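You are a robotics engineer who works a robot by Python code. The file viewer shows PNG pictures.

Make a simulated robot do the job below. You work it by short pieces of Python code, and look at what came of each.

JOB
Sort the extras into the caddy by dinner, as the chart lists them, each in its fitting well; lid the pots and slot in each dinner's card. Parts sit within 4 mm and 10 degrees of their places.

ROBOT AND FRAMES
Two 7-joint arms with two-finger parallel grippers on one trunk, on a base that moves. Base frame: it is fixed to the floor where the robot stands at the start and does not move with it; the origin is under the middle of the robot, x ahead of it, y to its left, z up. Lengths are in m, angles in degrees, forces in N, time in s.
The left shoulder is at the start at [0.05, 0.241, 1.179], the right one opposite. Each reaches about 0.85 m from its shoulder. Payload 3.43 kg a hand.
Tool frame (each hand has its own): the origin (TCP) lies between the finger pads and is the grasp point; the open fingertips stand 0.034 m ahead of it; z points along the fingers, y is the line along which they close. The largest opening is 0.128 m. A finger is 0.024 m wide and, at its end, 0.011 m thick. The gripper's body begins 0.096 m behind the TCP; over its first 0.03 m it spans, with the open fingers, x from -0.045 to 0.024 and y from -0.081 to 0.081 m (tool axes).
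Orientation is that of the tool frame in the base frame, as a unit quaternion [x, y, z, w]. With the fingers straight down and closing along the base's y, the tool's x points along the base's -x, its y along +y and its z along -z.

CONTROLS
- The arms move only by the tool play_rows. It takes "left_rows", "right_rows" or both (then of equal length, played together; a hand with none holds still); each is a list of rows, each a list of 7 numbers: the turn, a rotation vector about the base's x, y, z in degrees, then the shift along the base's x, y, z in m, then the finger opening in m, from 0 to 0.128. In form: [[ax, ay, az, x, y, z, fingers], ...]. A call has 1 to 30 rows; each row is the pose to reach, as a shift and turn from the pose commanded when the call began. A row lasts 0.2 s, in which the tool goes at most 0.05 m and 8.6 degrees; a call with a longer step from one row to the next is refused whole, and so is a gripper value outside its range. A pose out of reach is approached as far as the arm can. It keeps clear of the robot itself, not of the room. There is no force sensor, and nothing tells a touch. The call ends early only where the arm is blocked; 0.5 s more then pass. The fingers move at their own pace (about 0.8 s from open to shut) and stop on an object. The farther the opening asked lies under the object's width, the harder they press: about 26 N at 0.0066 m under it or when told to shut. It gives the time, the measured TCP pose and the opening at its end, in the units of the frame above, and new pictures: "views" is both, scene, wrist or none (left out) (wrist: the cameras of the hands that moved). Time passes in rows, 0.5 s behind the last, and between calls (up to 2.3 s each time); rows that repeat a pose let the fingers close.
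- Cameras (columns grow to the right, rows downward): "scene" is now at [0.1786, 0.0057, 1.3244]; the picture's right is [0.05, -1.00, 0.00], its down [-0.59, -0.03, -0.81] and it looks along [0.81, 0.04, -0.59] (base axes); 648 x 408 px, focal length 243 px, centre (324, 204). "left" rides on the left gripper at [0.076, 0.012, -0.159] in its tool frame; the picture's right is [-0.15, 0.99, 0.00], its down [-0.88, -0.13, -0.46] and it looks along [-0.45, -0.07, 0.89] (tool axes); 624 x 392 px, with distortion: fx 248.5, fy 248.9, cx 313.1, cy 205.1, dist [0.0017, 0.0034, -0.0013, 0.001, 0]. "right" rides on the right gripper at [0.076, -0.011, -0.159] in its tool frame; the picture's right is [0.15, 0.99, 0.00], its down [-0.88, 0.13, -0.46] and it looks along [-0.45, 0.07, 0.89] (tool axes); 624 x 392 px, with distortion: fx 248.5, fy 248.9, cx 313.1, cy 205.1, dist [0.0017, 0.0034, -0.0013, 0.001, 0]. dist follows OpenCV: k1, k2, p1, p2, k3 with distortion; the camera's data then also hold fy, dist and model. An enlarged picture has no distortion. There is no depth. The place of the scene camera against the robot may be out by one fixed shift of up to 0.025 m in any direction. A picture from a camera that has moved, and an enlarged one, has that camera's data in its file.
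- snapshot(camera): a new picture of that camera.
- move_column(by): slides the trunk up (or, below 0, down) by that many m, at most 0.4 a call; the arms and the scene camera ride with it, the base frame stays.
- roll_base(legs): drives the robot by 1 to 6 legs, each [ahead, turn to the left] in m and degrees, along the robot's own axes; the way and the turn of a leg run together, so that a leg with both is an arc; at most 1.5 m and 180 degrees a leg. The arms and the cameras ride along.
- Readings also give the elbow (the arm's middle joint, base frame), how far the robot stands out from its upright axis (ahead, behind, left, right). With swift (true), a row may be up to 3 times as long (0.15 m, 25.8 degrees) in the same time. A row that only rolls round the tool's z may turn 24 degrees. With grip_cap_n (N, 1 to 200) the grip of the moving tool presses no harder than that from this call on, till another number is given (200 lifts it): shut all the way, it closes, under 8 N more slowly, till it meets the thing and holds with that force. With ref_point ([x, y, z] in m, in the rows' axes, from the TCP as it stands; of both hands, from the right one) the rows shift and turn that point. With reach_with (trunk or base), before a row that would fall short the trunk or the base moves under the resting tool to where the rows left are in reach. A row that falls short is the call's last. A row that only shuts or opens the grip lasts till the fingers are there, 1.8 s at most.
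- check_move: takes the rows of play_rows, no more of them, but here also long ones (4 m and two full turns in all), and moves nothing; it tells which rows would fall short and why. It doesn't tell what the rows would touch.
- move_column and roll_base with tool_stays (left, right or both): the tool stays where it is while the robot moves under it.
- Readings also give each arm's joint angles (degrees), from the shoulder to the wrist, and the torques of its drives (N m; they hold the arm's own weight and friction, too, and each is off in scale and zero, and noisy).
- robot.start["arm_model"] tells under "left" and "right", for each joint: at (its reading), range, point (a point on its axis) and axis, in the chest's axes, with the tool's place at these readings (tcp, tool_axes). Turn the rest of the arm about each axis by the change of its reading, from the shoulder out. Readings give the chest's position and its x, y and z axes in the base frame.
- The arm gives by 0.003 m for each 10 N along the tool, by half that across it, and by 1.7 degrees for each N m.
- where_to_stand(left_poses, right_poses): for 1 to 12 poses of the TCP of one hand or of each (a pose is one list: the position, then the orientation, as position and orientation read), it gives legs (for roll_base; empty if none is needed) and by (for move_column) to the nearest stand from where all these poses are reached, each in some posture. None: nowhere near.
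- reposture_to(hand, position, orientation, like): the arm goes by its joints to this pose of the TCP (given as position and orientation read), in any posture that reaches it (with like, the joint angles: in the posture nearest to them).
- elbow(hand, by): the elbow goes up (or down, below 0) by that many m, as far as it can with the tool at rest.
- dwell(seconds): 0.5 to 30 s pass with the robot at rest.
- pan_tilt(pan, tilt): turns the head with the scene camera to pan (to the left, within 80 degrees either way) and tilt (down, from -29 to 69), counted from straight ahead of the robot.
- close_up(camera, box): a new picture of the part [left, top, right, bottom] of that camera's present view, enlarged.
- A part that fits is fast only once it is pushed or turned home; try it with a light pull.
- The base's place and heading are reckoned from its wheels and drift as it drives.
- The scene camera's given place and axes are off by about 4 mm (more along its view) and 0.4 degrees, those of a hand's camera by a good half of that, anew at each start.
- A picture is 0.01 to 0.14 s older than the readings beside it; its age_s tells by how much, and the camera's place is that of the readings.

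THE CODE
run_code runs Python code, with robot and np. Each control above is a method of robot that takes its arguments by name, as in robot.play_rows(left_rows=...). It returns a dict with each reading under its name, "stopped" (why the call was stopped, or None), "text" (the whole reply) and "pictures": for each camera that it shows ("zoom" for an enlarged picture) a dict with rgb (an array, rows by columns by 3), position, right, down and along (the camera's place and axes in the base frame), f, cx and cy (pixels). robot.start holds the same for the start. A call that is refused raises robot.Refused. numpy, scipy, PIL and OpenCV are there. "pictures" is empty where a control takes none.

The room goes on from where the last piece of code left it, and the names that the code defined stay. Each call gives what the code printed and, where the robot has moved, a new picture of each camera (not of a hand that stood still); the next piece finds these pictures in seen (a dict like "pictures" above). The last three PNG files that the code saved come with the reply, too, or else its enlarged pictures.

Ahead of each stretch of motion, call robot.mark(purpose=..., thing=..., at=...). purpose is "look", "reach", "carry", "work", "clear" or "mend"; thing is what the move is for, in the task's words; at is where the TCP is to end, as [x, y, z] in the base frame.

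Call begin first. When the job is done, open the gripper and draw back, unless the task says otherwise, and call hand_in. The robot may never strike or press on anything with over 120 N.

Request:
begin()

```text
The code runs in /workdir/runs/start0.
clock: 0.0
left_position: [0.3638, 0.0818, 1.2234]
left_orientation: [-0.001, 1.0, 0.0, 0.0]
left_width: 0.1279
left_joint angles: [119.2, 22.8, -73.3, 92.5, -59.1, 114.3, -99.4]
left_joint torques: [10.48, 0.83, 4.87, -2.83, 0.07, 0.01, 0.01]
left_elbow: [0.3017, 0.344, 1.326]
right_position: [0.3261, -0.1799, 1.1299]
right_orientation: [0.0, 1.0, 0.0, 0.0]
right_width: 0.1278
right_joint angles: [100.2, 44.1, -62.3, 120.2, -64.1, 115.2, -96.2]
right_joint torques: [11.37, -0.8, 4.83, -1.83, 0.06, 0.01, 0.11]
right_elbow: [0.2811, -0.4417, 1.2318]
trunk travel left (down, up): [-0.35, 0.051]
robot x, y, heading: [0.0002, -0.0022, 0.1]
stands out: [0.409, 0.28, 0.41, 0.513]
chest position: [-0.0004, 0.0005, 1.1799]
chest axes: [[1.0, 0.0, 0.0], [0.0, 1.0, 0.0], [0.0, 0.0, 1.0]]
head pan, tilt: [3.0, 36.0]
at 0 s; pictures: scene, right, left
```

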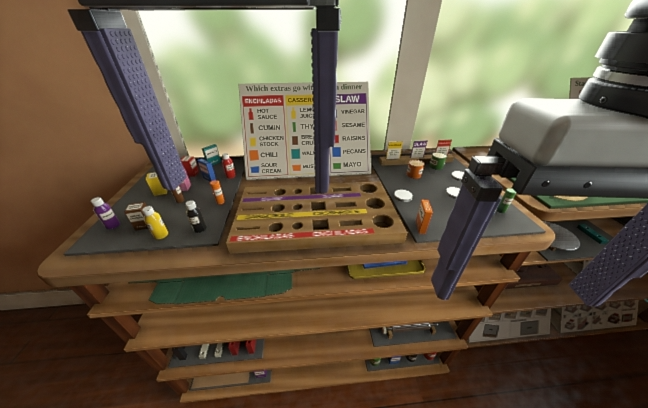

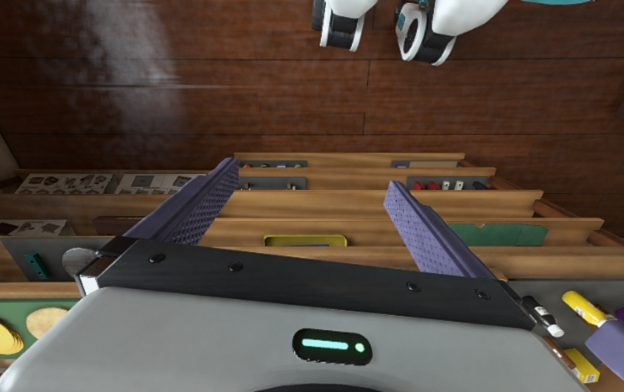

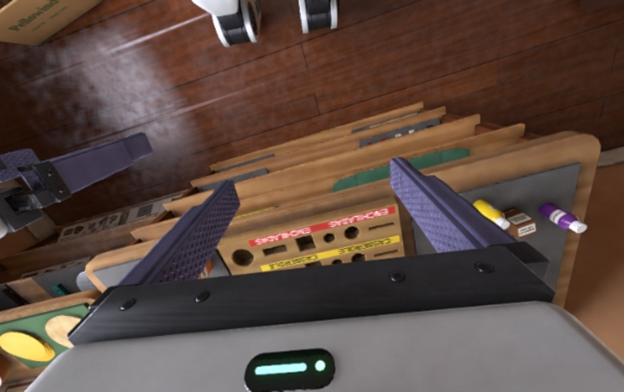

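```python
import json
print(robot.start.keys())
print(robot.start['arm_model'])
sc=robot.start['pictures']['scene']
print({k:v for k,v in sc.items() if k!='rgb'})
from PIL import Image
def save(name,rgb): Image.fromarray(rgb).save(name)
r=robot.close_up(camera='scene',box=[230,75,380,185]); print(r['text']); print({k:v for k,v in r['pictures']['zoom'].items() if k!='rgb'}, r['pictures']['zoom']['rgb'].shape)
r=robot.close_up(camera='scene',box=[80,135,250,250])
r=robot.close_up(camera='scene',box=[375,130,535,245])
```

```text
dict_keys(['stopped', 'text', 'clock', 'left_position', 'left_orientation', 'left_width', 'left_joint angles', 'left_joint torques', 'left_elbow', 'right_position', 'right_orientation', 'right_width', 'right_joint angles', 'right_joint torques', 'right_elbow', 'trunk travel left (down, up)', 'robot x, y, heading', 'stands out', 'chest position', 'chest axes', 'head pan, tilt', 'pictures', 'arm_model'])
{'left': {'at': [119.21, 22.79, -73.3, 92.46, -59.08, 114.3, -99.35], 'range': [[-66.0, 170.0], [-23.0, 147.0], [-147.0, 147.0], [2.0, 144.0], [-164.0, 164.0], [-115.0, 115.0], [-172.0, 172.0]], 'point': [[0.05, 0.1767, 0.0], [0.05, 0.2411, 0.0], [0.1248, 0.2772, 0.0418], [0.3031, 0.3436, 0.1481], [0.3336, 0.2643, 0.1971], [0.364, 0.0809, 0.2811], [0.364, 0.0809, 0.2261]], 'axis': [[0.0, -1.0, 0.0], [-0.4881, 0.0, 0.8728], [-0.8046, -0.3874, -0.45], [0.5647, -0.2649, -0.7816], [-0.1488, 0.8989, -0.4122], [0.9866, 0.1633, -0.0001], [0.0, 0.0007, 1.0]], 'slides': [False, False, False, False, False, False, False], 'tcp': [0.364, 0.0807, 0.0451], 'tool_axes': [[-1.0, -0.0009, 0.0], [-0.0009, 1.0, -0.0007], [0.0, -0.0007, -1.0]]}, 'right': {'at': [100.25, 44.06, -62.32, 120.17, -64.1, 115.16, -96.18], 'range': [[-66.0, 170.0], [-23.0, 147.0], [-147.0, 147.0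], [2.0, 144.0], [-164.0, 164.0], [-115.0, 115.0], [-172.0, 172.0]], 'point': [[0.05, -0.1768, 0.0], [0.05, -0.2412, 0.0], [0.1158, -0.3058, 0.0119], [0.2797, -0.444, 0.051], [0.3065, -0.3633, 0.0997], [0.3263, -0.1797, 0.1866], [0.3263, -0.1797, 0.1316]], 'axis': [[0.0, -1.0, 0.0], [0.1779, 0.0, -0.984], [0.7072, -0.6954, 0.1279], [-0.4754, -0.3338, 0.8139], [0.0971, 0.8996, 0.4257], [-0.9942, 0.1073, -0.0001], [0.0001, 0.0006, -1.0]], 'slides': [False, False, False, False, False, False, False], 'tcp': [0.3263, -0.1796, -0.0494], 'tool_axes': [[-1.0, -0.0003, -0.0001], [-0.0003, 1.0, 0.0006], [0.0001, 0.0006, -1.0]]}}
{'position': array([0.1786, 0.0057, 1.3244]), 'right': array([ 0.0522, -0.9986,  0.    ]), 'down': array([-0.5865, -0.0306, -0.8093]), 'along': array([ 0.8082,  0.0422, -0.5873]), 'f': 243.1, 'cx': 324.0, 'cy': 204.0, 'age_s': 0.029}
3.71 times; it has an f, cx and cy of its own
{'position': array([0.1786, 0.0057, 1.3244]), 'right': array([ 0.0522, -0.9986,  0.    ]), 'down': array([-0.5865, -0.0306, -0.8093]), 'along': array([ 0.8082,  0.0422, -0.5873]), 'f': 901.7, 'cx': 394.5, 'cy': 478.5, 'age_s': 0.029} (408, 648, 3)
at 0 s; pictures: 002_zoom.png, 003_zoom.png, 004_zoom.png
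```

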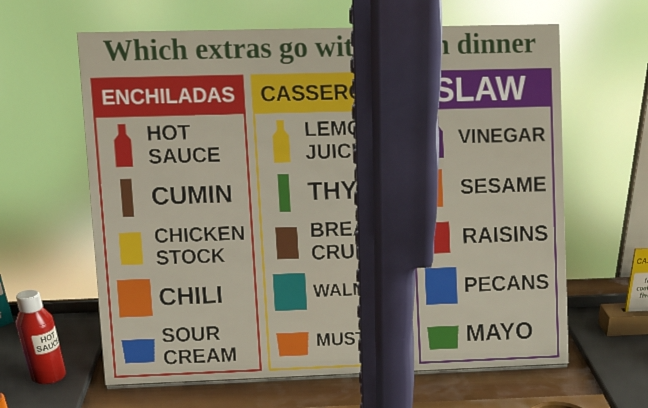

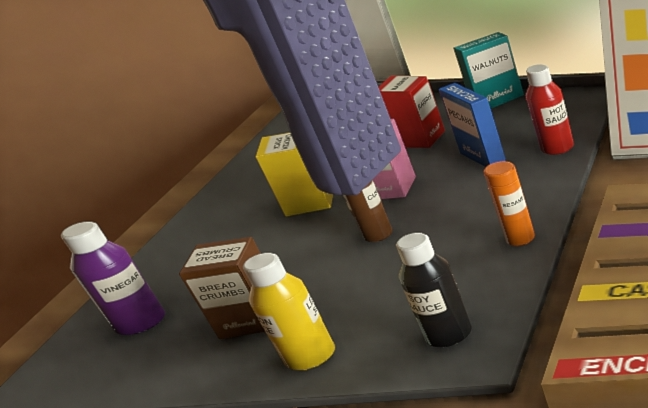

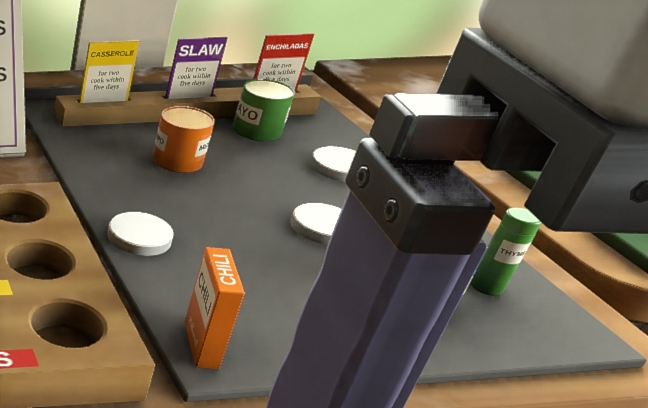

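```python
r=robot.close_up(camera='scene',box=[220,160,415,265])
r=robot.close_up(camera='left',box=[210,190,420,290])
r=robot.close_up(camera='scene',box=[440,150,548,218])
```

```text
at 0 s; pictures: 005_zoom.png, 006_zoom.png, 007_zoom.png
```

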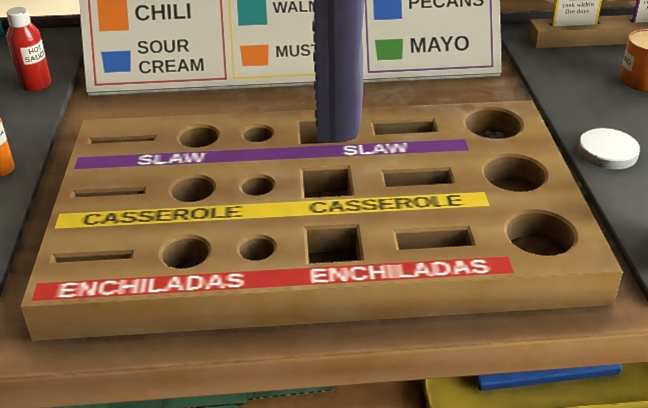

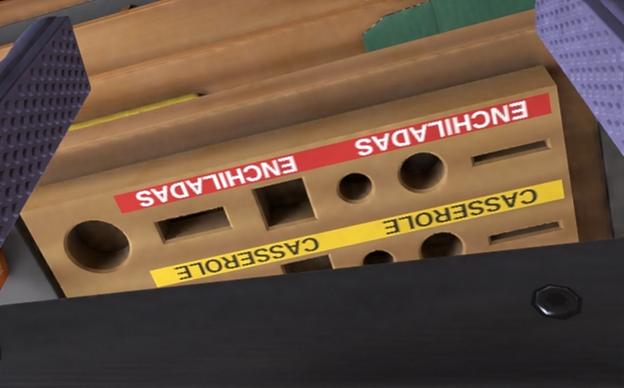

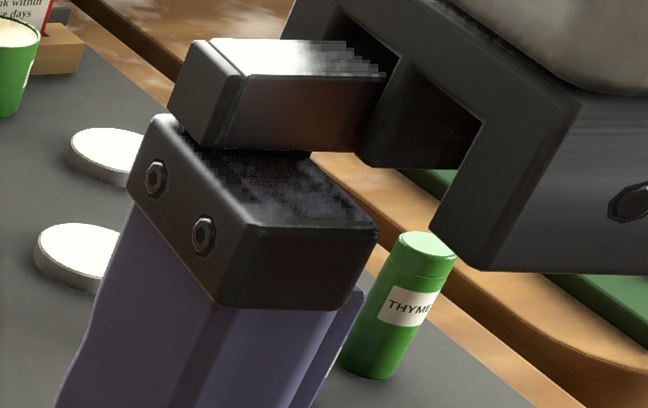

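```python
import cv2
from scipy.spatial.transform import Rotation as Rot
from scipy.optimize import least_squares
np.set_printoptions(precision=4,suppress=True,linewidth=150)
P={}
def zoom(cam,box,name):
    r=robot.close_up(camera=cam,box=list(box)); p=r['pictures']['zoom']; P[name]=p; return p
def camR(p):
    R=np.array([p['right'],p['down'],p['along']],float).T
    u,s,vt=np.linalg.svd(R); return u@vt
def ray(p,u,v):
    if 'dist' in p and p['dist'] is not None:
        K=np.array([[p['f'],0,p['cx']],[0,p.get('fy',p['f']),p['cy']],[0,0,1]])
        x,y=cv2.undistortPoints(np.array([[[u,v]]],float),K,np.array(p['dist'],float))[0,0]
    else: x,y=(u-p['cx'])/p['f'],(v-p['cy'])/p['f']
    d=camR(p)@np.array([x,y,1.]); return np.array(p['position'],float),d/np.linalg.norm(d)
def proj(p,X):
    X=np.atleast_2d(X); c=(X-np.array(p['position']))@camR(p)
    x=c[:,0]/c[:,2]; y=c[:,1]/c[:,2]
    if 'dist' in p and p['dist'] is not None:
        k1,k2,p1,p2,k3=p['dist']; r2=x*x+y*y; f=1+k1*r2+k2*r2*r2+k3*r2**3
        x,y=x*f+2*p1*x*y+p2*(r2+2*x*x), y*f+p1*(r2+2*y*y)+2*p2*x*y
    return np.c_[x*p['f']+p['cx'],y*p.get('fy',p['f'])+p['cy']]
def onz(p,u,v,z):
    o,d=ray(p,u,v); return o+d*(z-o[2])/d[2]
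def tri(*obs):
    A=np.zeros((3,3));b=np.zeros(3);rs=[]
    for p,u,v in obs:
        o,d=ray(p,u,v); M=np.eye(3)-np.outer(d,d); A+=M;b+=M@o; rs.append((o,M))
    X=np.linalg.solve(A,b); return X,[round(float(np.linalg.norm(M@(X-o))),4) for o,M in rs]
s=zoom('scene',[220,160,415,265],'s_cad'); l=zoom('left',[210,190,420,290],'l_cad')
for k in P: print({a:b for a,b in P[k].items() if a!='rgb'})
print({a:b for a,b in robot.start['pictures']['left'].items() if a!='rgb'})
for n,a,b in [('pot',(541,233),(98,245)),('jar',(257,247),(354,187)),('bottle',(186,251),(422,171)),('slot',(93,257),(511,152)),('sq',(333,244),(284,204)),('flat',(434,238),(193,223)),('cornerL',(22,305),(549,68)),('cornerR',(622,272),(20,212))]:
    print(n,*tri((s,*a),(l,*b)))
```

```text
{'position': array([0.1786, 0.0057, 1.3244]), 'right': array([ 0.0522, -0.9986,  0.    ]), 'down': array([-0.5865, -0.0306, -0.8093]), 'along': array([ 0.8082,  0.0422, -0.5873]), 'f': 807.8, 'cx': 345.6, 'cy': 175.8, 'age_s': 0.029}
{'position': array([0.2868, 0.0923, 1.3836]), 'right': array([ 0.1457,  0.9894, -0.0014]), 'down': array([ 0.8805, -0.129 ,  0.4561]), 'along': array([ 0.4511, -0.0678, -0.8899]), 'f': 738.2, 'cx': 306.8, 'cy': 90.3, 'age_s': 0.031}
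{'position': array([0.2868, 0.0923, 1.3836]), 'right': array([ 0.1457,  0.9894, -0.0014]), 'down': array([ 0.8805, -0.129 ,  0.4561]), 'along': array([ 0.4511, -0.0678, -0.8899]), 'f': 248.5, 'cx': 313.1, 'cy': 205.1, 'fy': 248.9, 'dist': array([ 0.0017,  0.0034, -0.0013,  0.001 ,  0.    ]), 'model': 'radial', 'age_s': 0.031}
pot [ 0.587  -0.0983  0.9848] [0.0023, 0.0023]
jar [0.5607 0.0819 0.9889] [0.0003, 0.0003]
bottle [0.5553 0.1261 0.9882] [0.0004, 0.0004]
slot [0.5508 0.1838 0.9851] [0.0003, 0.0003]
sq [0.5698 0.0346 0.9857] [0.0004, 0.0004]
flat [ 0.5761 -0.0288  0.9872] [0.0017, 0.0017]
cornerL [0.4836 0.1995 1.0083] [0.0013, 0.0013]
cornerR [ 0.5535 -0.143   0.9835] [0.0024, 0.0024]
at 0 s; pictures: 008_zoom.png, 009_zoom.png
```

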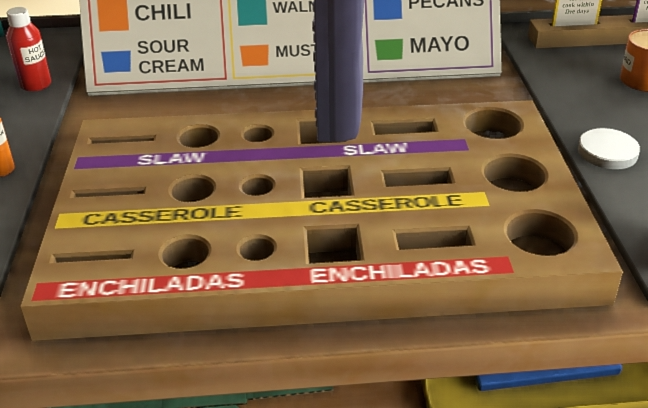

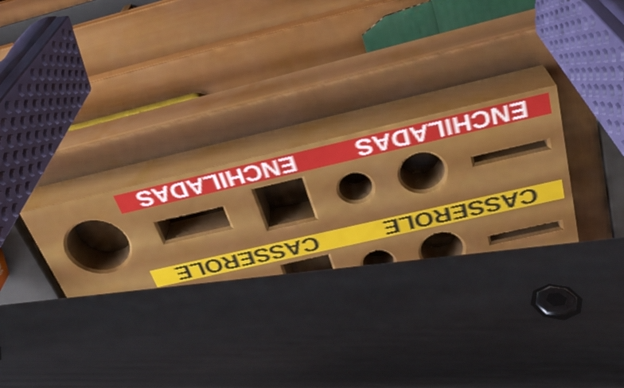

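```python
S0=robot.start['pictures']['scene']; L0=robot.start['pictures']['left']; R0=robot.start['pictures']['right']
c=onz(s,22,305,0.987); print(c)
for z in [0.94,0.95,0.955,0.96,0.965]:
    print(z,onz(s,32,339,z),onz(s,614,303,z))
print(onz(s,622,272,0.987),onz(s,84,121,0.987),onz(s,520,101,0.987))
a=zoom('scene',[80,135,250,250],'s_L'); b=zoom('scene',[375,130,535,245],'s_R')
l2=zoom('left',[450,170,610,270],'l_L')
zt=0.955
for n,u,v in [('vinegar',137,318),('bread',228,322),('lemon',308,352),('soy',446,330),('cumin',376,230),('sesame',519,235),('hot',556,143),('stock',305,203),('pink',392,190),('raisin',422,138),('pecan',480,160),('walnut',495,100),('matFR',512,390),('matBR',605,85)]:
    print(n,onz(a,u,v,zt))
for n,u,v in [('mustard',181,160),('mayo',260,128),('lid1',141,238),('lid2',320,226),('lid3',340,166),('chili',205,350),('thyme',490,283),('rackL',60,124),('rackR',318,112),('matFL',185,399),('matFR',644,364)]:
    print(n,onz(b,u,v,zt))
print('edge',onz(S0,75,280,zt),onz(S0,320,265,zt),onz(S0,520,252,zt))
```

```text
[0.5051 0.2116 0.987 ]
0.94 [0.5214 0.2226 0.94  ] [ 0.5729 -0.1526  0.94  ]
0.95 [0.5124 0.217  0.95  ] [ 0.5627 -0.1485  0.95  ]
0.955 [0.508  0.2142 0.955 ] [ 0.5575 -0.1464  0.955 ]
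0.96 [0.5035 0.2113 0.96  ] [ 0.5524 -0.1444  0.96  ]
0.965 [0.4991 0.2085 0.965 ] [ 0.5473 -0.1423  0.965 ]
[ 0.5518 -0.1439  0.987 ] [0.7053 0.2387 0.987 ] [ 0.754  -0.1066  0.987 ]
vinegar [0.5801 0.5177 0.955 ]
bread [0.5794 0.4557 0.955 ]
lemon [0.5546 0.387  0.955 ]
soy [0.5792 0.3108 0.955 ]
cumin [0.6858 0.4152 0.955 ]
sesame [0.685 0.306 0.955]
hot [0.8226 0.329  0.955 ]
stock [0.7187 0.4902 0.955 ]
pink [0.7407 0.4321 0.955 ]
raisin [0.8252 0.4499 0.955 ]
pecan [0.7906 0.3824 0.955 ]
walnut [0.9011 0.4169 0.955 ]
matFR [0.5292 0.2469 0.955 ]
matBR [0.9385 0.323  0.955 ]
mustard [ 0.8536 -0.24    0.955 ]
mayo [ 0.9188 -0.3284  0.955 ]
lid1 [ 0.7297 -0.1797  0.955 ]
lid2 [ 0.7536 -0.3216  0.955 ]
lid3 [ 0.85   -0.3743  0.955 ]
chili [ 0.6033 -0.1936  0.955 ]
thyme [ 0.6856 -0.4138  0.955 ]
rackL [ 0.9173 -0.144   0.955 ]
rackR [ 0.9556 -0.3948  0.955 ]
matFL [ 0.5582 -0.1698  0.955 ]
matFR [ 0.6043 -0.4652  0.955 ]
edge [0.4298 0.4697 0.955 ] [0.4871 0.0295 0.955 ] [ 0.5417 -0.3745  0.955 ]
at 0 s; pictures: 010_zoom.png, 011_zoom.png, 012_zoom.png
```

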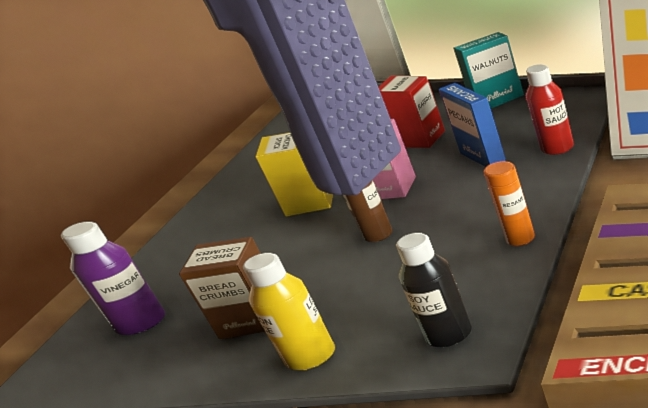

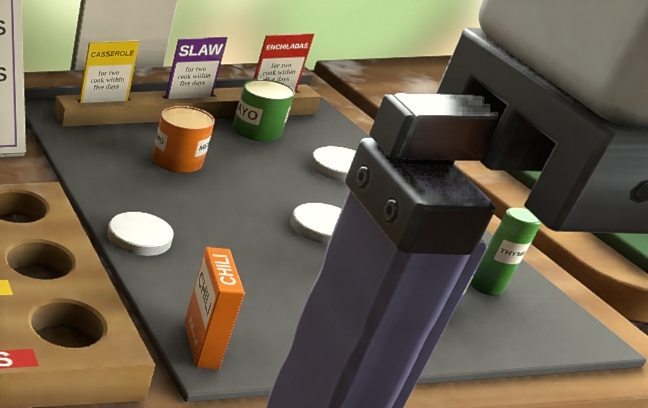

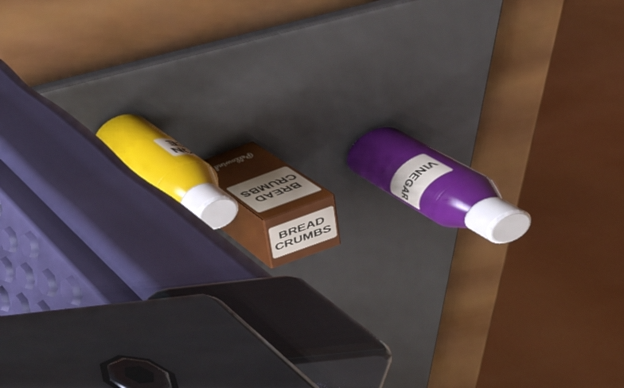

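```python
a1=zoom('left',[150,0,450,188],'l_base'); a2=zoom('right',[230,0,600,232],'r_base')
def q_tilt(yaw,tilt):
    # fingers down, tilted forward by tilt (deg) about closing axis, yawed by yaw
    R=Rot.from_euler('z',yaw,degrees=True)*Rot.from_euler('y',-tilt,degrees=True)*Rot.from_quat([0,1,0,0])
    return R
print(q_tilt(0,30).as_matrix())
for t in [0,20,30,45]:
    r=robot.where_to_stand(left_poses=[[0.90,0.417,1.01]+list(q_tilt(8,t).as_quat()),[0.58,0.52,1.01]+list(q_tilt(8,t).as_quat()),[0.57,0.03,1.02]+list(q_tilt(8,t).as_quat())],right_poses=[[0.94,-0.36,1.01]+list(q_tilt(8,t).as_quat()),[0.6,-0.19,1.01]+list(q_tilt(8,t).as_quat())])
    print(t,r['text'])
```

```text
[[-0.866  0.     0.5  ]
 [ 0.     1.     0.   ]
 [-0.5    0.    -0.866]]
0 legs: None
by: None
20 legs: None
by: None
30 legs: [[0.0, -18.4], [0.2372, 0.0], [0.0, 18.4]]
by: 0.0
45 legs: [[0.0, -18.4], [0.2372, 0.0], [0.0, 18.4]]
by: -0.2
at 0 s; pictures: scene, 013_zoom.png, 014_zoom.png
```

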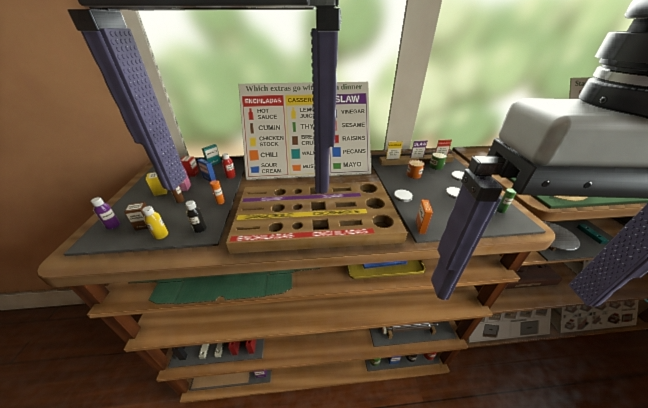

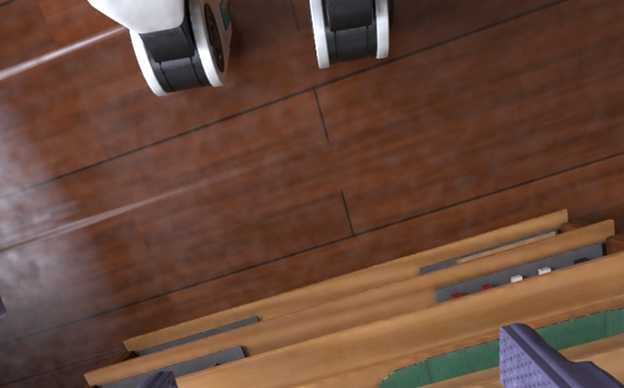

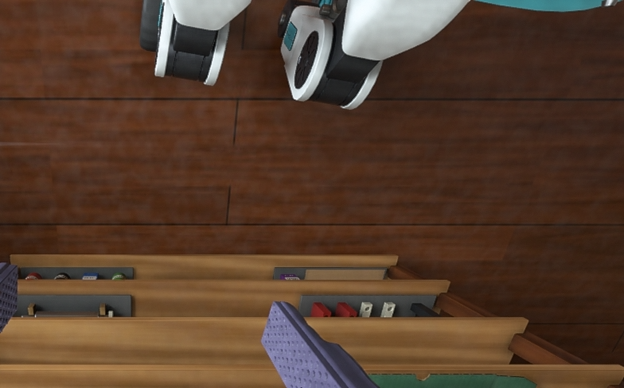

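```python
print('kneeR',tri((a1,190,90),(a2,187,79)))
print('kneeL',tri((a1,353,61),(a2,333,103)))
print('shelf0 L',tri((a1,567,210),(a2,397,256)),'R',tri((a1,124,341),(a2,10,255)))
print('shelf1 L',tri((a1,613,220),(a2,450,280)))
print('shelf2 L',tri((L0,479,115),(a2,528,318)))
print('shelf3 L',tri((L0,524,124),(R0,603,218)))
AM=robot.start['arm_model']
def fk(hand,q,full=False):
    m=AM[hand]; R=np.eye(3); t=np.zeros(3); pts=[]
    for i in range(7):
        ax=np.array(m['axis'][i]); ax=ax/np.linalg.norm(ax); p=np.array(m['point'][i])
        pts.append(R@p+t)
        Ri=Rot.from_rotvec(ax*np.radians(q[i]-m['at'][i])).as_matrix()
        t=R@(p-Ri@p)+t; R=R@Ri
    T=R@np.array(m['tcp'])+t; Rt=R@np.array(m['tool_axes']).T
    return (T,Rt,pts) if full else (T,Rt)
for h in AM:
    p=np.array(AM[h]['point']); print(h,np.linalg.norm(p[3]-p[1]),np.linalg.norm(p[5]-p[3]),np.linalg.norm(np.array(AM[h]['tcp'])-p[5]))
    q=list(AM[h]['at'])
    for e in [2,10,20,30,45]:
        q[3]=e; T,Rt,pts=fk(h,q,True); print(e,np.linalg.norm(pts[5]-pts[1]))
```

```text
kneeR (array([ 0.1607, -0.125 ,  0.4344]), [0.0015, 0.0015])
kneeL (array([0.162 , 0.1294, 0.4574]), [0.0004, 0.0004])
shelf0 L (array([0.4703, 0.6038, 0.0721]), [0.0007, 0.0007]) R (array([ 0.6178, -0.513 ,  0.1193]), [0.0028, 0.0028])
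shelf1 L (array([0.4655, 0.5984, 0.3142]), [0.0027, 0.0027])
shelf2 L (array([0.4659, 0.5969, 0.5467]), [0.0042, 0.0042])
shelf3 L (array([0.4664, 0.6047, 0.7249]), [0.004, 0.004])
left 0.3106436382738265 0.30068106026153363 0.23600008474574752
2 0.6106242392869992
10 0.6111777231885784
20 0.6076845138533022
30 0.5995677189563032
45 0.5788680686742452
right 0.310629892315598 0.30068822723877964 0.23600002118643973
2 0.6106110432382319
10 0.6111741575296754
20 0.6076930003936925
30 0.5995881877168004
45 0.5789061796828062
at 0 s; pictures: none, as the robot has not moved
```

```python
th=np.radians(7.7); nv=np.array([np.cos(th),np.sin(th),0]); lv=np.array([-np.sin(th),np.cos(th),0])
def nl(X): return np.array([X@nv,X@lv,X[2]])
for n,u,v in [('vin top',(82,231),(513,226)),('lemon top',(261,262),(219,213)),('br FL',(181,272),(333,194)),('br FR',(238,262),(266,220)),('br BR',(252,237),(273,266)),('br BL',(198,248),(340,242))]:
    X,e=tri((a,*u),(l2,*v)); print(n,X,nl(X),e)
ch=zoom('scene',[230,75,380,185],'s_chart')
for z in [0.955]:
    bl=onz(ch,107,386,z); br=onz(ch,568,366,z); print('chart',nl(bl),nl(br))
# top corners: lateral must match
for (u,v),lat in [((78,33),nl(bl)[1]),((559,24),nl(br)[1])]:
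    o,d=ray(ch,u,v); t=(lat-o@lv)/(d@lv); print(nl(o+t*d))
def top_from_vertical(p,bot,top,z):
    B=onz(p,*bot,z); o,d=ray(p,*top); t=((B-o)[:2]@d[:2])/(d[:2]@d[:2]); return B,(o+t*d)[2]
def box(p,bot,top,others,z=0.958):
    B,h=top_from_vertical(p,bot,top,z); pts=[nl(onz(p,*top,h))]+[nl(onz(p,*o,h)) for o in others]
    print(' h',h-z); 
    for i in range(len(pts)-1):
        d=pts[i+1]-pts[i]; print('  ',pts[i],np.linalg.norm(d).round(4),np.degrees(np.arctan2(d[1],d[0])).round(1))
print('walnut');box(a,(523,97),(508,42),[(463,54),(454,46)])
print('pecan');box(a,(505,162),(489,100),[(472,107),(439,86)])
print('chili');box(b,(220,368),(244,292),[(219,293),(207,247)])
print('stock');box(a,(285,215),(256,155),[(300,150)]);box(a,(285,215),(256,155),[(261,137)])
print('raisin');box(a,(432,146),(409,92),[(377,90)]);box(a,(432,146),(409,92),[(428,77)])
```

```text
vin top [0.5718 0.5015 1.0313] [0.6338 0.4203 1.0313] [0.0021, 0.0021]
lemon top [0.5444 0.3729 1.0344] [0.5894 0.2966 1.0344] [0.0021, 0.0021]
br FL [0.5537 0.434  1.0176] [0.6069 0.3559 1.0176] [0.0024, 0.0024]
br FR [0.5628 0.4063 1.0189] [0.6122 0.3272 1.0189] [0.0017, 0.0017]
br BR [0.5902 0.4165 1.0172] [0.6407 0.3337 1.0172] [0.002, 0.002]
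br BL [0.5855 0.4497 1.0112] [0.6405 0.3672 1.0112] [0.0026, 0.0026]
chart [0.8318 0.1622 0.955 ] [ 0.8339 -0.219   0.955 ]
[0.9597 0.1622 1.1941]
[ 0.9778 -0.219   1.1923]
walnut
 h 0.05496406271825438
   [0.9468 0.2652 1.013 ] 0.0404 126.7
   [0.9227 0.2976 1.013 ] 0.0233 35.9
pecan
 h 0.05649169390794606
   [0.825  0.2471 1.0145] 0.015 139.5
   [0.8136 0.2569 1.0145] 0.0562 43.3
chili
 h 0.05934687564288099
   [ 0.5522 -0.2726  1.0173] 0.0148 88.9
   [ 0.5525 -0.2578  1.0173] 0.0471 -14.7
stock
 h 0.052201824344323855
   [0.7572 0.3933 1.0102] 0.0288 -80.1
 h 0.052201824344323855
   [0.7572 0.3933 1.0102] 0.0294 19.7
raisin
 h 0.05146433449585475
   [0.8559 0.3212 1.0095] 0.0284 77.7
 h 0.05146433449585475
   [0.8559 0.3212 1.0095] 0.0289 -11.1
at 0 s; pictures: 020_zoom.png
```

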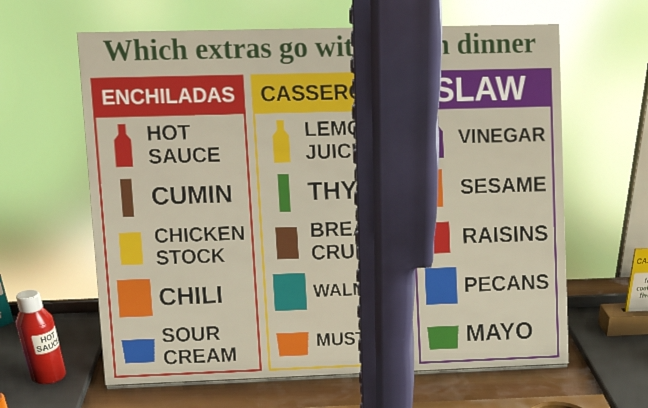

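```python
ST=robot.start
def cur(hand): return np.array(ST[hand+'_position']),Rot.from_quat(ST[hand+'_orientation'])
def row_to(hand,pos,R,w):
    p0,R0_=cur(hand); return list(np.degrees((R*R0_.inv()).as_rotvec()))+list(np.array(pos)-p0)+[w]
n0,l0=0.23,-0.02
def test(hand,n,l,z,yaw,tilt):
    r=robot.check_move(**{hand+'_rows':[row_to(hand,[n-n0,l-l0,z],q_tilt(yaw,tilt),0.06)]})
    return r
r=test('left',0.94,0.29,1.02,37,30); print({k:v for k,v in r.items() if k!='pictures'})
r=test('left',0.94,0.29,1.02,37,10); print({k:v for k,v in r.items() if k!='pictures'})
r=test('left',0.565,0.05,1.04,0,30); print({k:v for k,v in r.items() if k!='pictures'})
```

```text
{'stopped': None, 'text': 'every row is in reach', 'every row is in reach': ''}
{'stopped': None, 'text': 'left hand would fall short: row 1 (row 1: the arm is stretched; short by 0.032 m and 3.0 degrees; no clear posture reaches the last pose from here; it does with the base 0.1 m ahead and 0.0 to the left; it does with the tool turned by [18.0, -24.0, 0.0] degrees about the base axes; with reach_with the robot looks for a place from which the rows are in reach)', 'left hand would fall short': 'row 1 (row 1: the arm is stretched; short by 0.032 m and 3.0 degrees; no clear posture reaches the last pose from here; it does with the base 0.1 m ahead and 0.0 to the left; it does with the tool turned by [18.0, -24.0, 0.0] degrees about the base axes; with reach_with the robot looks for a place from which the rows are in reach)'}
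{'stopped': None, 'text': 'every row is in reach', 'every row is in reach': ''}
at 0 s; pictures: scene
```

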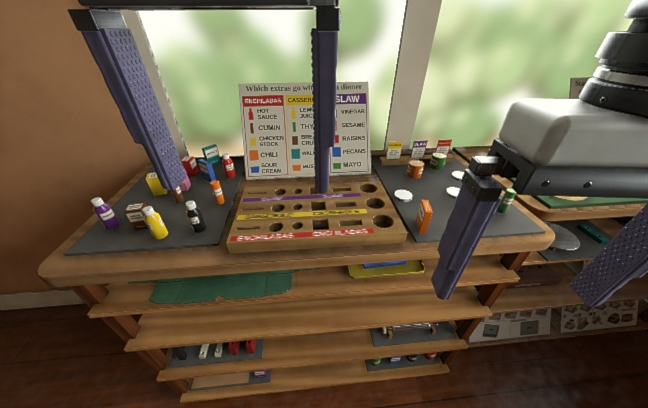

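```python
import time
def test(hand,n,l,z,yaw,tilt):
    o='left' if hand=='right' else 'right'; sg=1 if o=='left' else -1
    rows={hand+'_rows':[row_to(hand,[n-n0,l-l0,z+0.1],q_tilt(yaw,tilt),0.06),row_to(hand,[n-n0,l-l0,z],q_tilt(yaw,tilt),0.06)],
          o+'_rows':[row_to(o,[0.42,sg*0.40,1.13],q_tilt(0,15),0.06)]*2}
    r=robot.check_move(**rows)
    return r
def ok(*a):
    t=test(*a)['text']; return '.' if t.startswith('every') else ('S' if 'stretched' in t else ('L' if 'limit' in t else 'X'))
t0=time.time()
tilts=[0,15,25,35]
def table(name,hand,n,l,z,yaws):
    print(name,hand,' '.join(f"{y}:"+''.join(ok(hand,n,l,z,y,t) for t in tilts) for y in yaws))
table('bottleF','left',0.569,0.05,1.03,[0,-45,-90])
table('sqF','left',0.569,-0.042,1.02,[0,-90])
table('flatM','left',0.639,-0.106,1.02,[0,-90])
table('flatB','left',0.709,-0.106,1.02,[0,-90])
table('walnut','left',0.94,0.29,1.0,[37,-53])
table('pecan','left',0.835,0.27,1.0,[43,-47])
table('raisin','left',0.875,0.335,1.0,[-11,79])
table('potF','right',0.569,-0.176,1.02,[0,45,90])
table('flatF','right',0.569,-0.106,1.02,[0,90])
table('slotF','right',0.569,0.108,1.04,[0,90])
table('slotB','right',0.709,0.108,1.04,[0,90])
table('card','right',0.90,-0.47,1.03,[0,90,-90])
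table('card','right',0.90,-0.32,1.03,[0,90,-90])
table('mayo','right',0.87,-0.45,1.0,[0,-20,30])
print(time.time()-t0)
```

```text
bottleF left 0:.... -45:...X -90:XXXX
sqF left 0:.... -90:.XXX
flatM left 0:.... -90:XXXX
flatB left 0:.... -90:XXXX
walnut left 37:SS.. -53:XXXX
pecan left 43:.... -47:XXXX
raisin left -11:XX.. 79:S...
potF right 0:..XX 45:...X 90:XXXX
flatF right 0:...X 90:XXXX
slotF right 0:.... 90:X...
slotB right 0:X... 90:XXXX
card right 0:XXX. 90:XXXX -90:SSXS
card right 0:X... 90:XXXX -90:SSSS
mayo right 0:XX.. -20:X... 30:XXXX
31.946967363357544
at 0 s; pictures: scene
```

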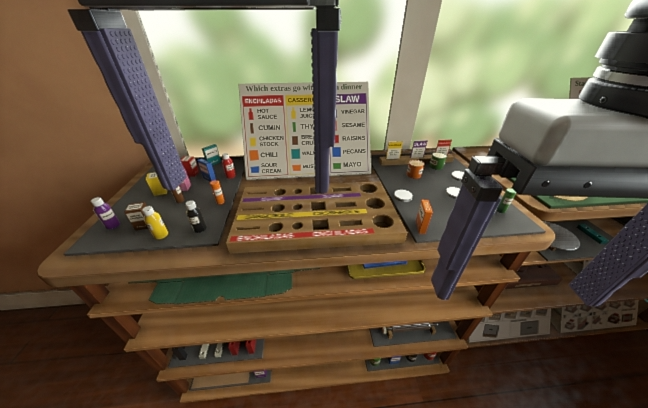

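```python
for a_ in [('left',0.639,-0.106,1.02,-90,15),('left',0.875,0.335,1.0,-11,0),('right',0.569,-0.176,1.02,0,25),('right',0.569,-0.106,1.02,0,35),('right',0.90,-0.47,1.03,0,25),('right',0.87,-0.45,1.0,30,35),('right',0.709,0.108,1.04,0,0),('right',0.709,0.108,1.04,90,25)]:
    print(a_,test(*a_)['text'])
```

```text
('left', 0.639, -0.106, 1.02, -90, 15) left hand would fall short: row 1, 2 (row 1: joint 7 at its end (1 is at the shoulder); short by 0.027 m and 12.0 degrees; another posture of the arm reaches the last pose; with reach_with the robot looks for a place from which the rows are in reach)
('left', 0.875, 0.335, 1.0, -11, 0) left hand would fall short: row 1, 2 (row 1: joint 7 at its end (1 is at the shoulder); short by 0.068 m and 2.0 degrees; another posture of the arm reaches the last pose; with reach_with the robot looks for a place from which the rows are in reach)
('right', 0.569, -0.176, 1.02, 0, 25) right hand would fall short: row 2 (row 2: joint 4 at its end (1 is at the shoulder); short by 0.031 m and 0.0 degrees; the last pose is in reach with the trunk moved by -0.05 m; with reach_with the robot looks for a place from which the rows are in reach)
('right', 0.569, -0.106, 1.02, 0, 35) right hand would fall short: row 2 (row 2: joint 4 at its end (1 is at the shoulder); short by 0.011 m and 0.0 degrees; the last pose is in reach with the trunk moved by -0.05 m; with reach_with the robot looks for a place from which the rows are in reach)
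('right', 0.9, -0.47, 1.03, 0, 25) right hand would fall short: row 1, 2 (row 1: joint 7 at its end (1 is at the shoulder); short by 0.029 m and 2.0 degrees; another posture of the arm reaches the last pose; with reach_with the robot looks for a place from which the rows are in reach)
('right', 0.87, -0.45, 1.0, 30, 35) right hand would fall short: row 1, 2 (row 1: joint 7 at its end (1 is at the shoulder); short by 0.121 m and 14.0 degrees; another posture of the arm reaches the last pose; with reach_with the robot looks for a place from which the rows are in reach)
('right', 0.709, 0.108, 1.04, 0, 0) right hand would fall short: row 1, 2 (row 1: the arm would meet the robot's body; short by 0.019 m and 0.0 degrees; another posture of the arm reaches the last pose; with reach_with the robot looks for a place from which the rows are in reach)
('right', 0.709, 0.108, 1.04, 90, 25) right hand would fall short: row 1, 2 (row 1: joint 7 at its end (1 is at the shoulder); short by 0.073 m and 20.0 degrees; another posture of the arm reaches the last pose; with reach_with the robot looks for a place from which the rows are in reach)
at 0 s; pictures: scene
```

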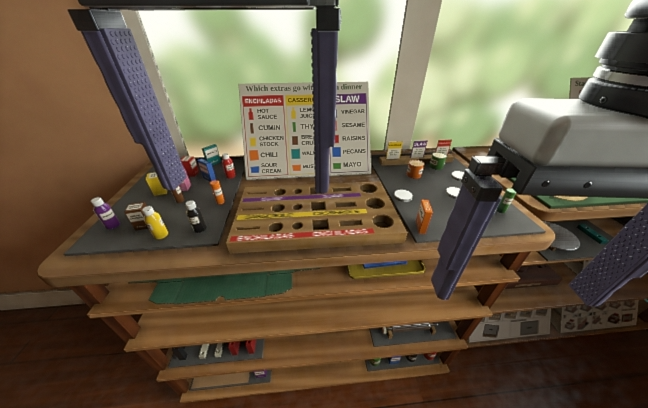

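```python
def Q(yaw,tilt):
    return Rot.from_euler('z',yaw,degrees=True)*Rot.from_euler('y',-tilt,degrees=True)*Rot.from_quat([1,0,0,0])
print(Q(0,30).as_matrix())
def test(hand,n,l,z,yaw,tilt):
    o='left' if hand=='right' else 'right'; sg=1 if o=='left' else -1
    rows={hand+'_rows':[row_to(hand,[0.42,-sg*0.25,1.15],Q(sg*90,0),0.06),row_to(hand,[0.45,-sg*0.3,1.14],Q(sg*10,15),0.06),row_to(hand,[n-n0,l-l0,z+0.08],Q(yaw,tilt),0.06),row_to(hand,[n-n0,l-l0,z],Q(yaw,tilt),0.06)],
          o+'_rows':[row_to(o,[0.42,sg*0.40,1.13],q_tilt(sg*40,0),0.06)]*4}
    return robot.check_move(**rows)
def ok(*a):
    t=test(*a)['text']
    if t.startswith('every'): return '.'
    if 'stretched' in t: return 'S'
    if 'at its end' in t: return t.split('joint ')[1][0]
    return 'B'
tilts=[0,15,25,35]
t0=time.time()
table('bottleF','left',0.569,0.05,1.03,[0,-45,-90])
table('sqF','left',0.569,-0.042,1.02,[0,-90])
table('flatM','left',0.639,-0.106,1.02,[0,-90])
table('flatB','left',0.709,-0.106,1.02,[0,-90])
table('walnut','left',0.94,0.29,1.0,[37,-53])
table('pecan','left',0.835,0.27,1.0,[43,-47])
table('raisin','left',0.875,0.335,1.0,[-11,79])
table('potF','right',0.569,-0.176,1.02,[0,45,90])
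table('flatF','right',0.569,-0.106,1.02,[0,90])
table('slotF','right',0.569,0.108,1.04,[0,90])
table('slotB','right',0.709,0.108,1.04,[0,90])
table('card','right',0.90,-0.47,1.03,[0,90,-90])
table('card','right',0.90,-0.32,1.03,[0,90,-90])
table('mayo','right',0.87,-0.45,1.0,[0,-20,30])
print(time.time()-t0)
```

```text
[[ 0.866  0.     0.5  ]
 [ 0.    -1.     0.   ]
 [ 0.5    0.    -0.866]]
bottleF left 0:.... -45:...4 -90:....
sqF left 0:.... -90:....
flatM left 0:.... -90:....
flatB left 0:.... -90:....
walnut left 37:7776 -53:SSS.
pecan left 43:6766 -47:....
raisin left -11:S... 79:7666
potF right 0:6.44 45:...4 90:....
flatF right 0:6..4 90:....
slotF right 0:6... 90:....
slotB right 0:6... 90:B...
card right 0:6S.. 90:SSS4 -90:7663
card right 0:6... 90:SSSS -90:7633
mayo right 0:6... -20:7777 30:S...
56.977619886398315
at 0 s; pictures: scene
```

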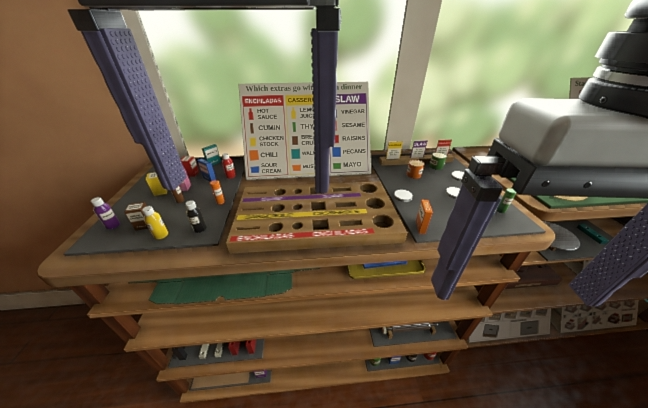

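```python
print('edge by left cam',nl(onz(L0,560,137,0.955)),nl(onz(L0,420,168,0.955)))
robot.mark(purpose='reach',thing='the extras and the caddy on the counter',at=[0.594,0.146,1.223])
r=robot.roll_base(legs=[[0.243,7.7]]); print(r['text'])
r=robot.pan_tilt(pan=0,tilt=48); ST=r; print(r['text'])
```

```text
edge by left cam [0.4992 0.4268 0.955 ] [0.4888 0.1968 0.955 ]
clock: 2.1
left_position: [0.592, 0.1424, 1.2236]
left_orientation: [-0.064, 0.998, 0.0, 0.0]
left_width: 0.1279
left_joint angles: [119.2, 22.8, -73.3, 92.5, -59.1, 114.3, -99.3]
left_joint torques: [10.66, 0.74, 4.91, -3.05, 0.08, 0.03, -0.02]
left_elbow: [0.5005, 0.3962, 1.3248]
right_position: [0.5882, -0.1204, 1.1288]
right_orientation: [-0.064, 0.998, 0.0, 0.0]
right_width: 0.1278
right_joint angles: [100.2, 44.0, -62.3, 120.2, -64.1, 115.2, -96.2]
right_joint torques: [11.66, -0.45, 4.92, -1.98, 0.0, 0.02, 0.03]
right_elbow: [0.5749, -0.3883, 1.2303]
trunk travel left (down, up): [-0.35, 0.051]
robot x, y, heading: [0.2391, 0.0186, 7.1]
stands out: [0.409, 0.28, 0.41, 0.513]
chest position: [0.2414, 0.0157, 1.1792]
chest axes: [[0.992, 0.1259, -0.0003], [-0.1259, 0.992, 0.0001], [0.0003, 0.0, 1.0]]
head pan, tilt: [3.0, 36.0]
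clock: 3.2
left_position: [0.5923, 0.1426, 1.2238]
left_orientation: [-0.064, 0.998, 0.0, 0.0]
left_width: 0.1279
left_joint angles: [119.2, 22.8, -73.3, 92.5, -59.1, 114.3, -99.4]
left_joint torques: [10.43, 0.6, 4.92, -2.81, 0.07, 0.0, 0.0]
left_elbow: [0.4997, 0.396, 1.3262]
right_position: [0.5885, -0.1204, 1.1289]
right_orientation: [-0.064, 0.998, 0.0, 0.0]
right_width: 0.1278
right_joint angles: [100.2, 44.1, -62.3, 120.2, -64.1, 115.2, -96.2]
right_joint torques: [11.3, -0.77, 4.9, -1.81, 0.03, 0.05, 0.08]
right_elbow: [0.5743, -0.3876, 1.23]
trunk travel left (down, up): [-0.35, 0.051]
robot x, y, heading: [0.2396, 0.0187, 7.1]
stands out: [0.409, 0.28, 0.41, 0.513]
chest position: [0.2416, 0.0158, 1.1793]
chest axes: [[0.992, 0.126, 0.0], [-0.126, 0.992, 0.0], [0.0, 0.0, 1.0]]
head pan, tilt: [0.0, 47.9]
at 3 s; pictures: scene, right, left
```

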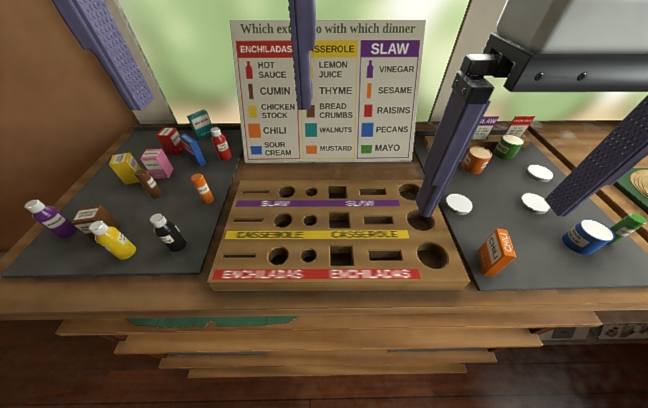

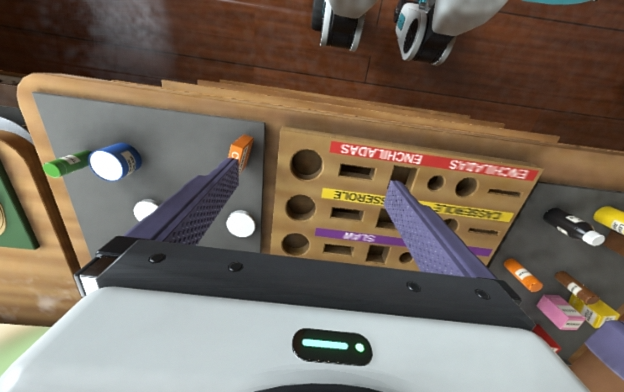

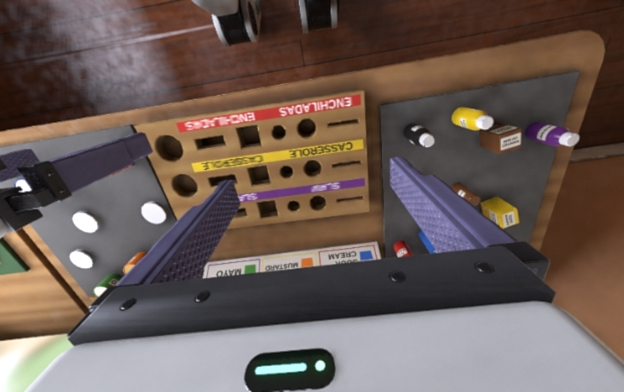

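```python
import pickle, os
print(os.getcwd())
SZ={'scene':(648,408),'left':(624,392),'right':(624,392)}
def mosaic(cam,name,box=None,k=4):
    W,H=SZ[cam]
    if box is None: box=[0,0,W,H]
    base=robot.snapshot(camera=cam); bp=base['pictures'][cam]
    F=bp['f']*k; x0,y0,x1,y1=box
    ow,oh=int((x1-x0)*k),int((y1-y0)*k); cx=(bp['cx']-x0)*k; cy=(bp['cy']-y0)*k
    acc=np.zeros((oh,ow,3),np.float32); wt=np.zeros((oh,ow),np.float32)
    tw,thh=W/k,H/k
    nx=max(1,int(np.ceil((x1-x0-4)/(tw-4)))); ny=max(1,int(np.ceil((y1-y0-4)/(thh-4))))
    for ty in np.linspace(y0,max(y0,y1-thh),ny):
        for tx in np.linspace(x0,max(x0,x1-tw),nx):
            tx=min(tx,W-tw); ty=min(ty,H-thh)
            z=robot.close_up(camera=cam,box=[float(tx),float(ty),float(tx+tw),float(ty+thh)])['pictures']['zoom']
            sc_=F/z['f']
            # continuous coords (pixel edge convention) -> index coords
            M=np.array([[sc_,0,cx-0.5+sc_*(0.5-z['cx'])],[0,sc_,cy-0.5+sc_*(0.5-z['cy'])]])
            im=cv2.warpAffine(z['rgb'].astype(np.float32),M,(ow,oh),flags=cv2.INTER_CUBIC,borderMode=cv2.BORDER_REPLICATE)
            m=np.zeros(z['rgb'].shape[:2],np.float32); m[1:-1,1:-1]=1
            m=cv2.warpAffine(m,M,(ow,oh))
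            acc+=im*m[...,None]; wt+=m
    rgb=np.clip(acc/np.maximum(wt,1e-3)[...,None],0,255).astype(np.uint8)
    p=dict(rgb=rgb,position=z['position'],right=z['right'],down=z['down'],along=z['along'],f=F,cx=cx,cy=cy,cam=cam,state={a:b for a,b in ST.items() if a not in('pictures','text')})
    P[name]=p; return p
t0=time.time()
for c in ['scene','left','right']:
    p=mosaic(c,c[0].upper()+'1'); print(c,p['rgb'].shape,p['position'],time.time()-t0)
for n in ['S1','L1','R1']: save(n+'.png',P[n]['rgb'])
```

```text
/workdir/runs/start0
scene (1632, 2592, 3) [0.4066 0.0371 1.3029] 22.221795797348022
left (1568, 2496, 3) [0.5148 0.1445 1.3836] 48.798829793930054
right (1568, 2496, 3) [ 0.5139 -0.1418  1.2887] 71.8556022644043
at 3 s; pictures: none, as the robot has not moved
```

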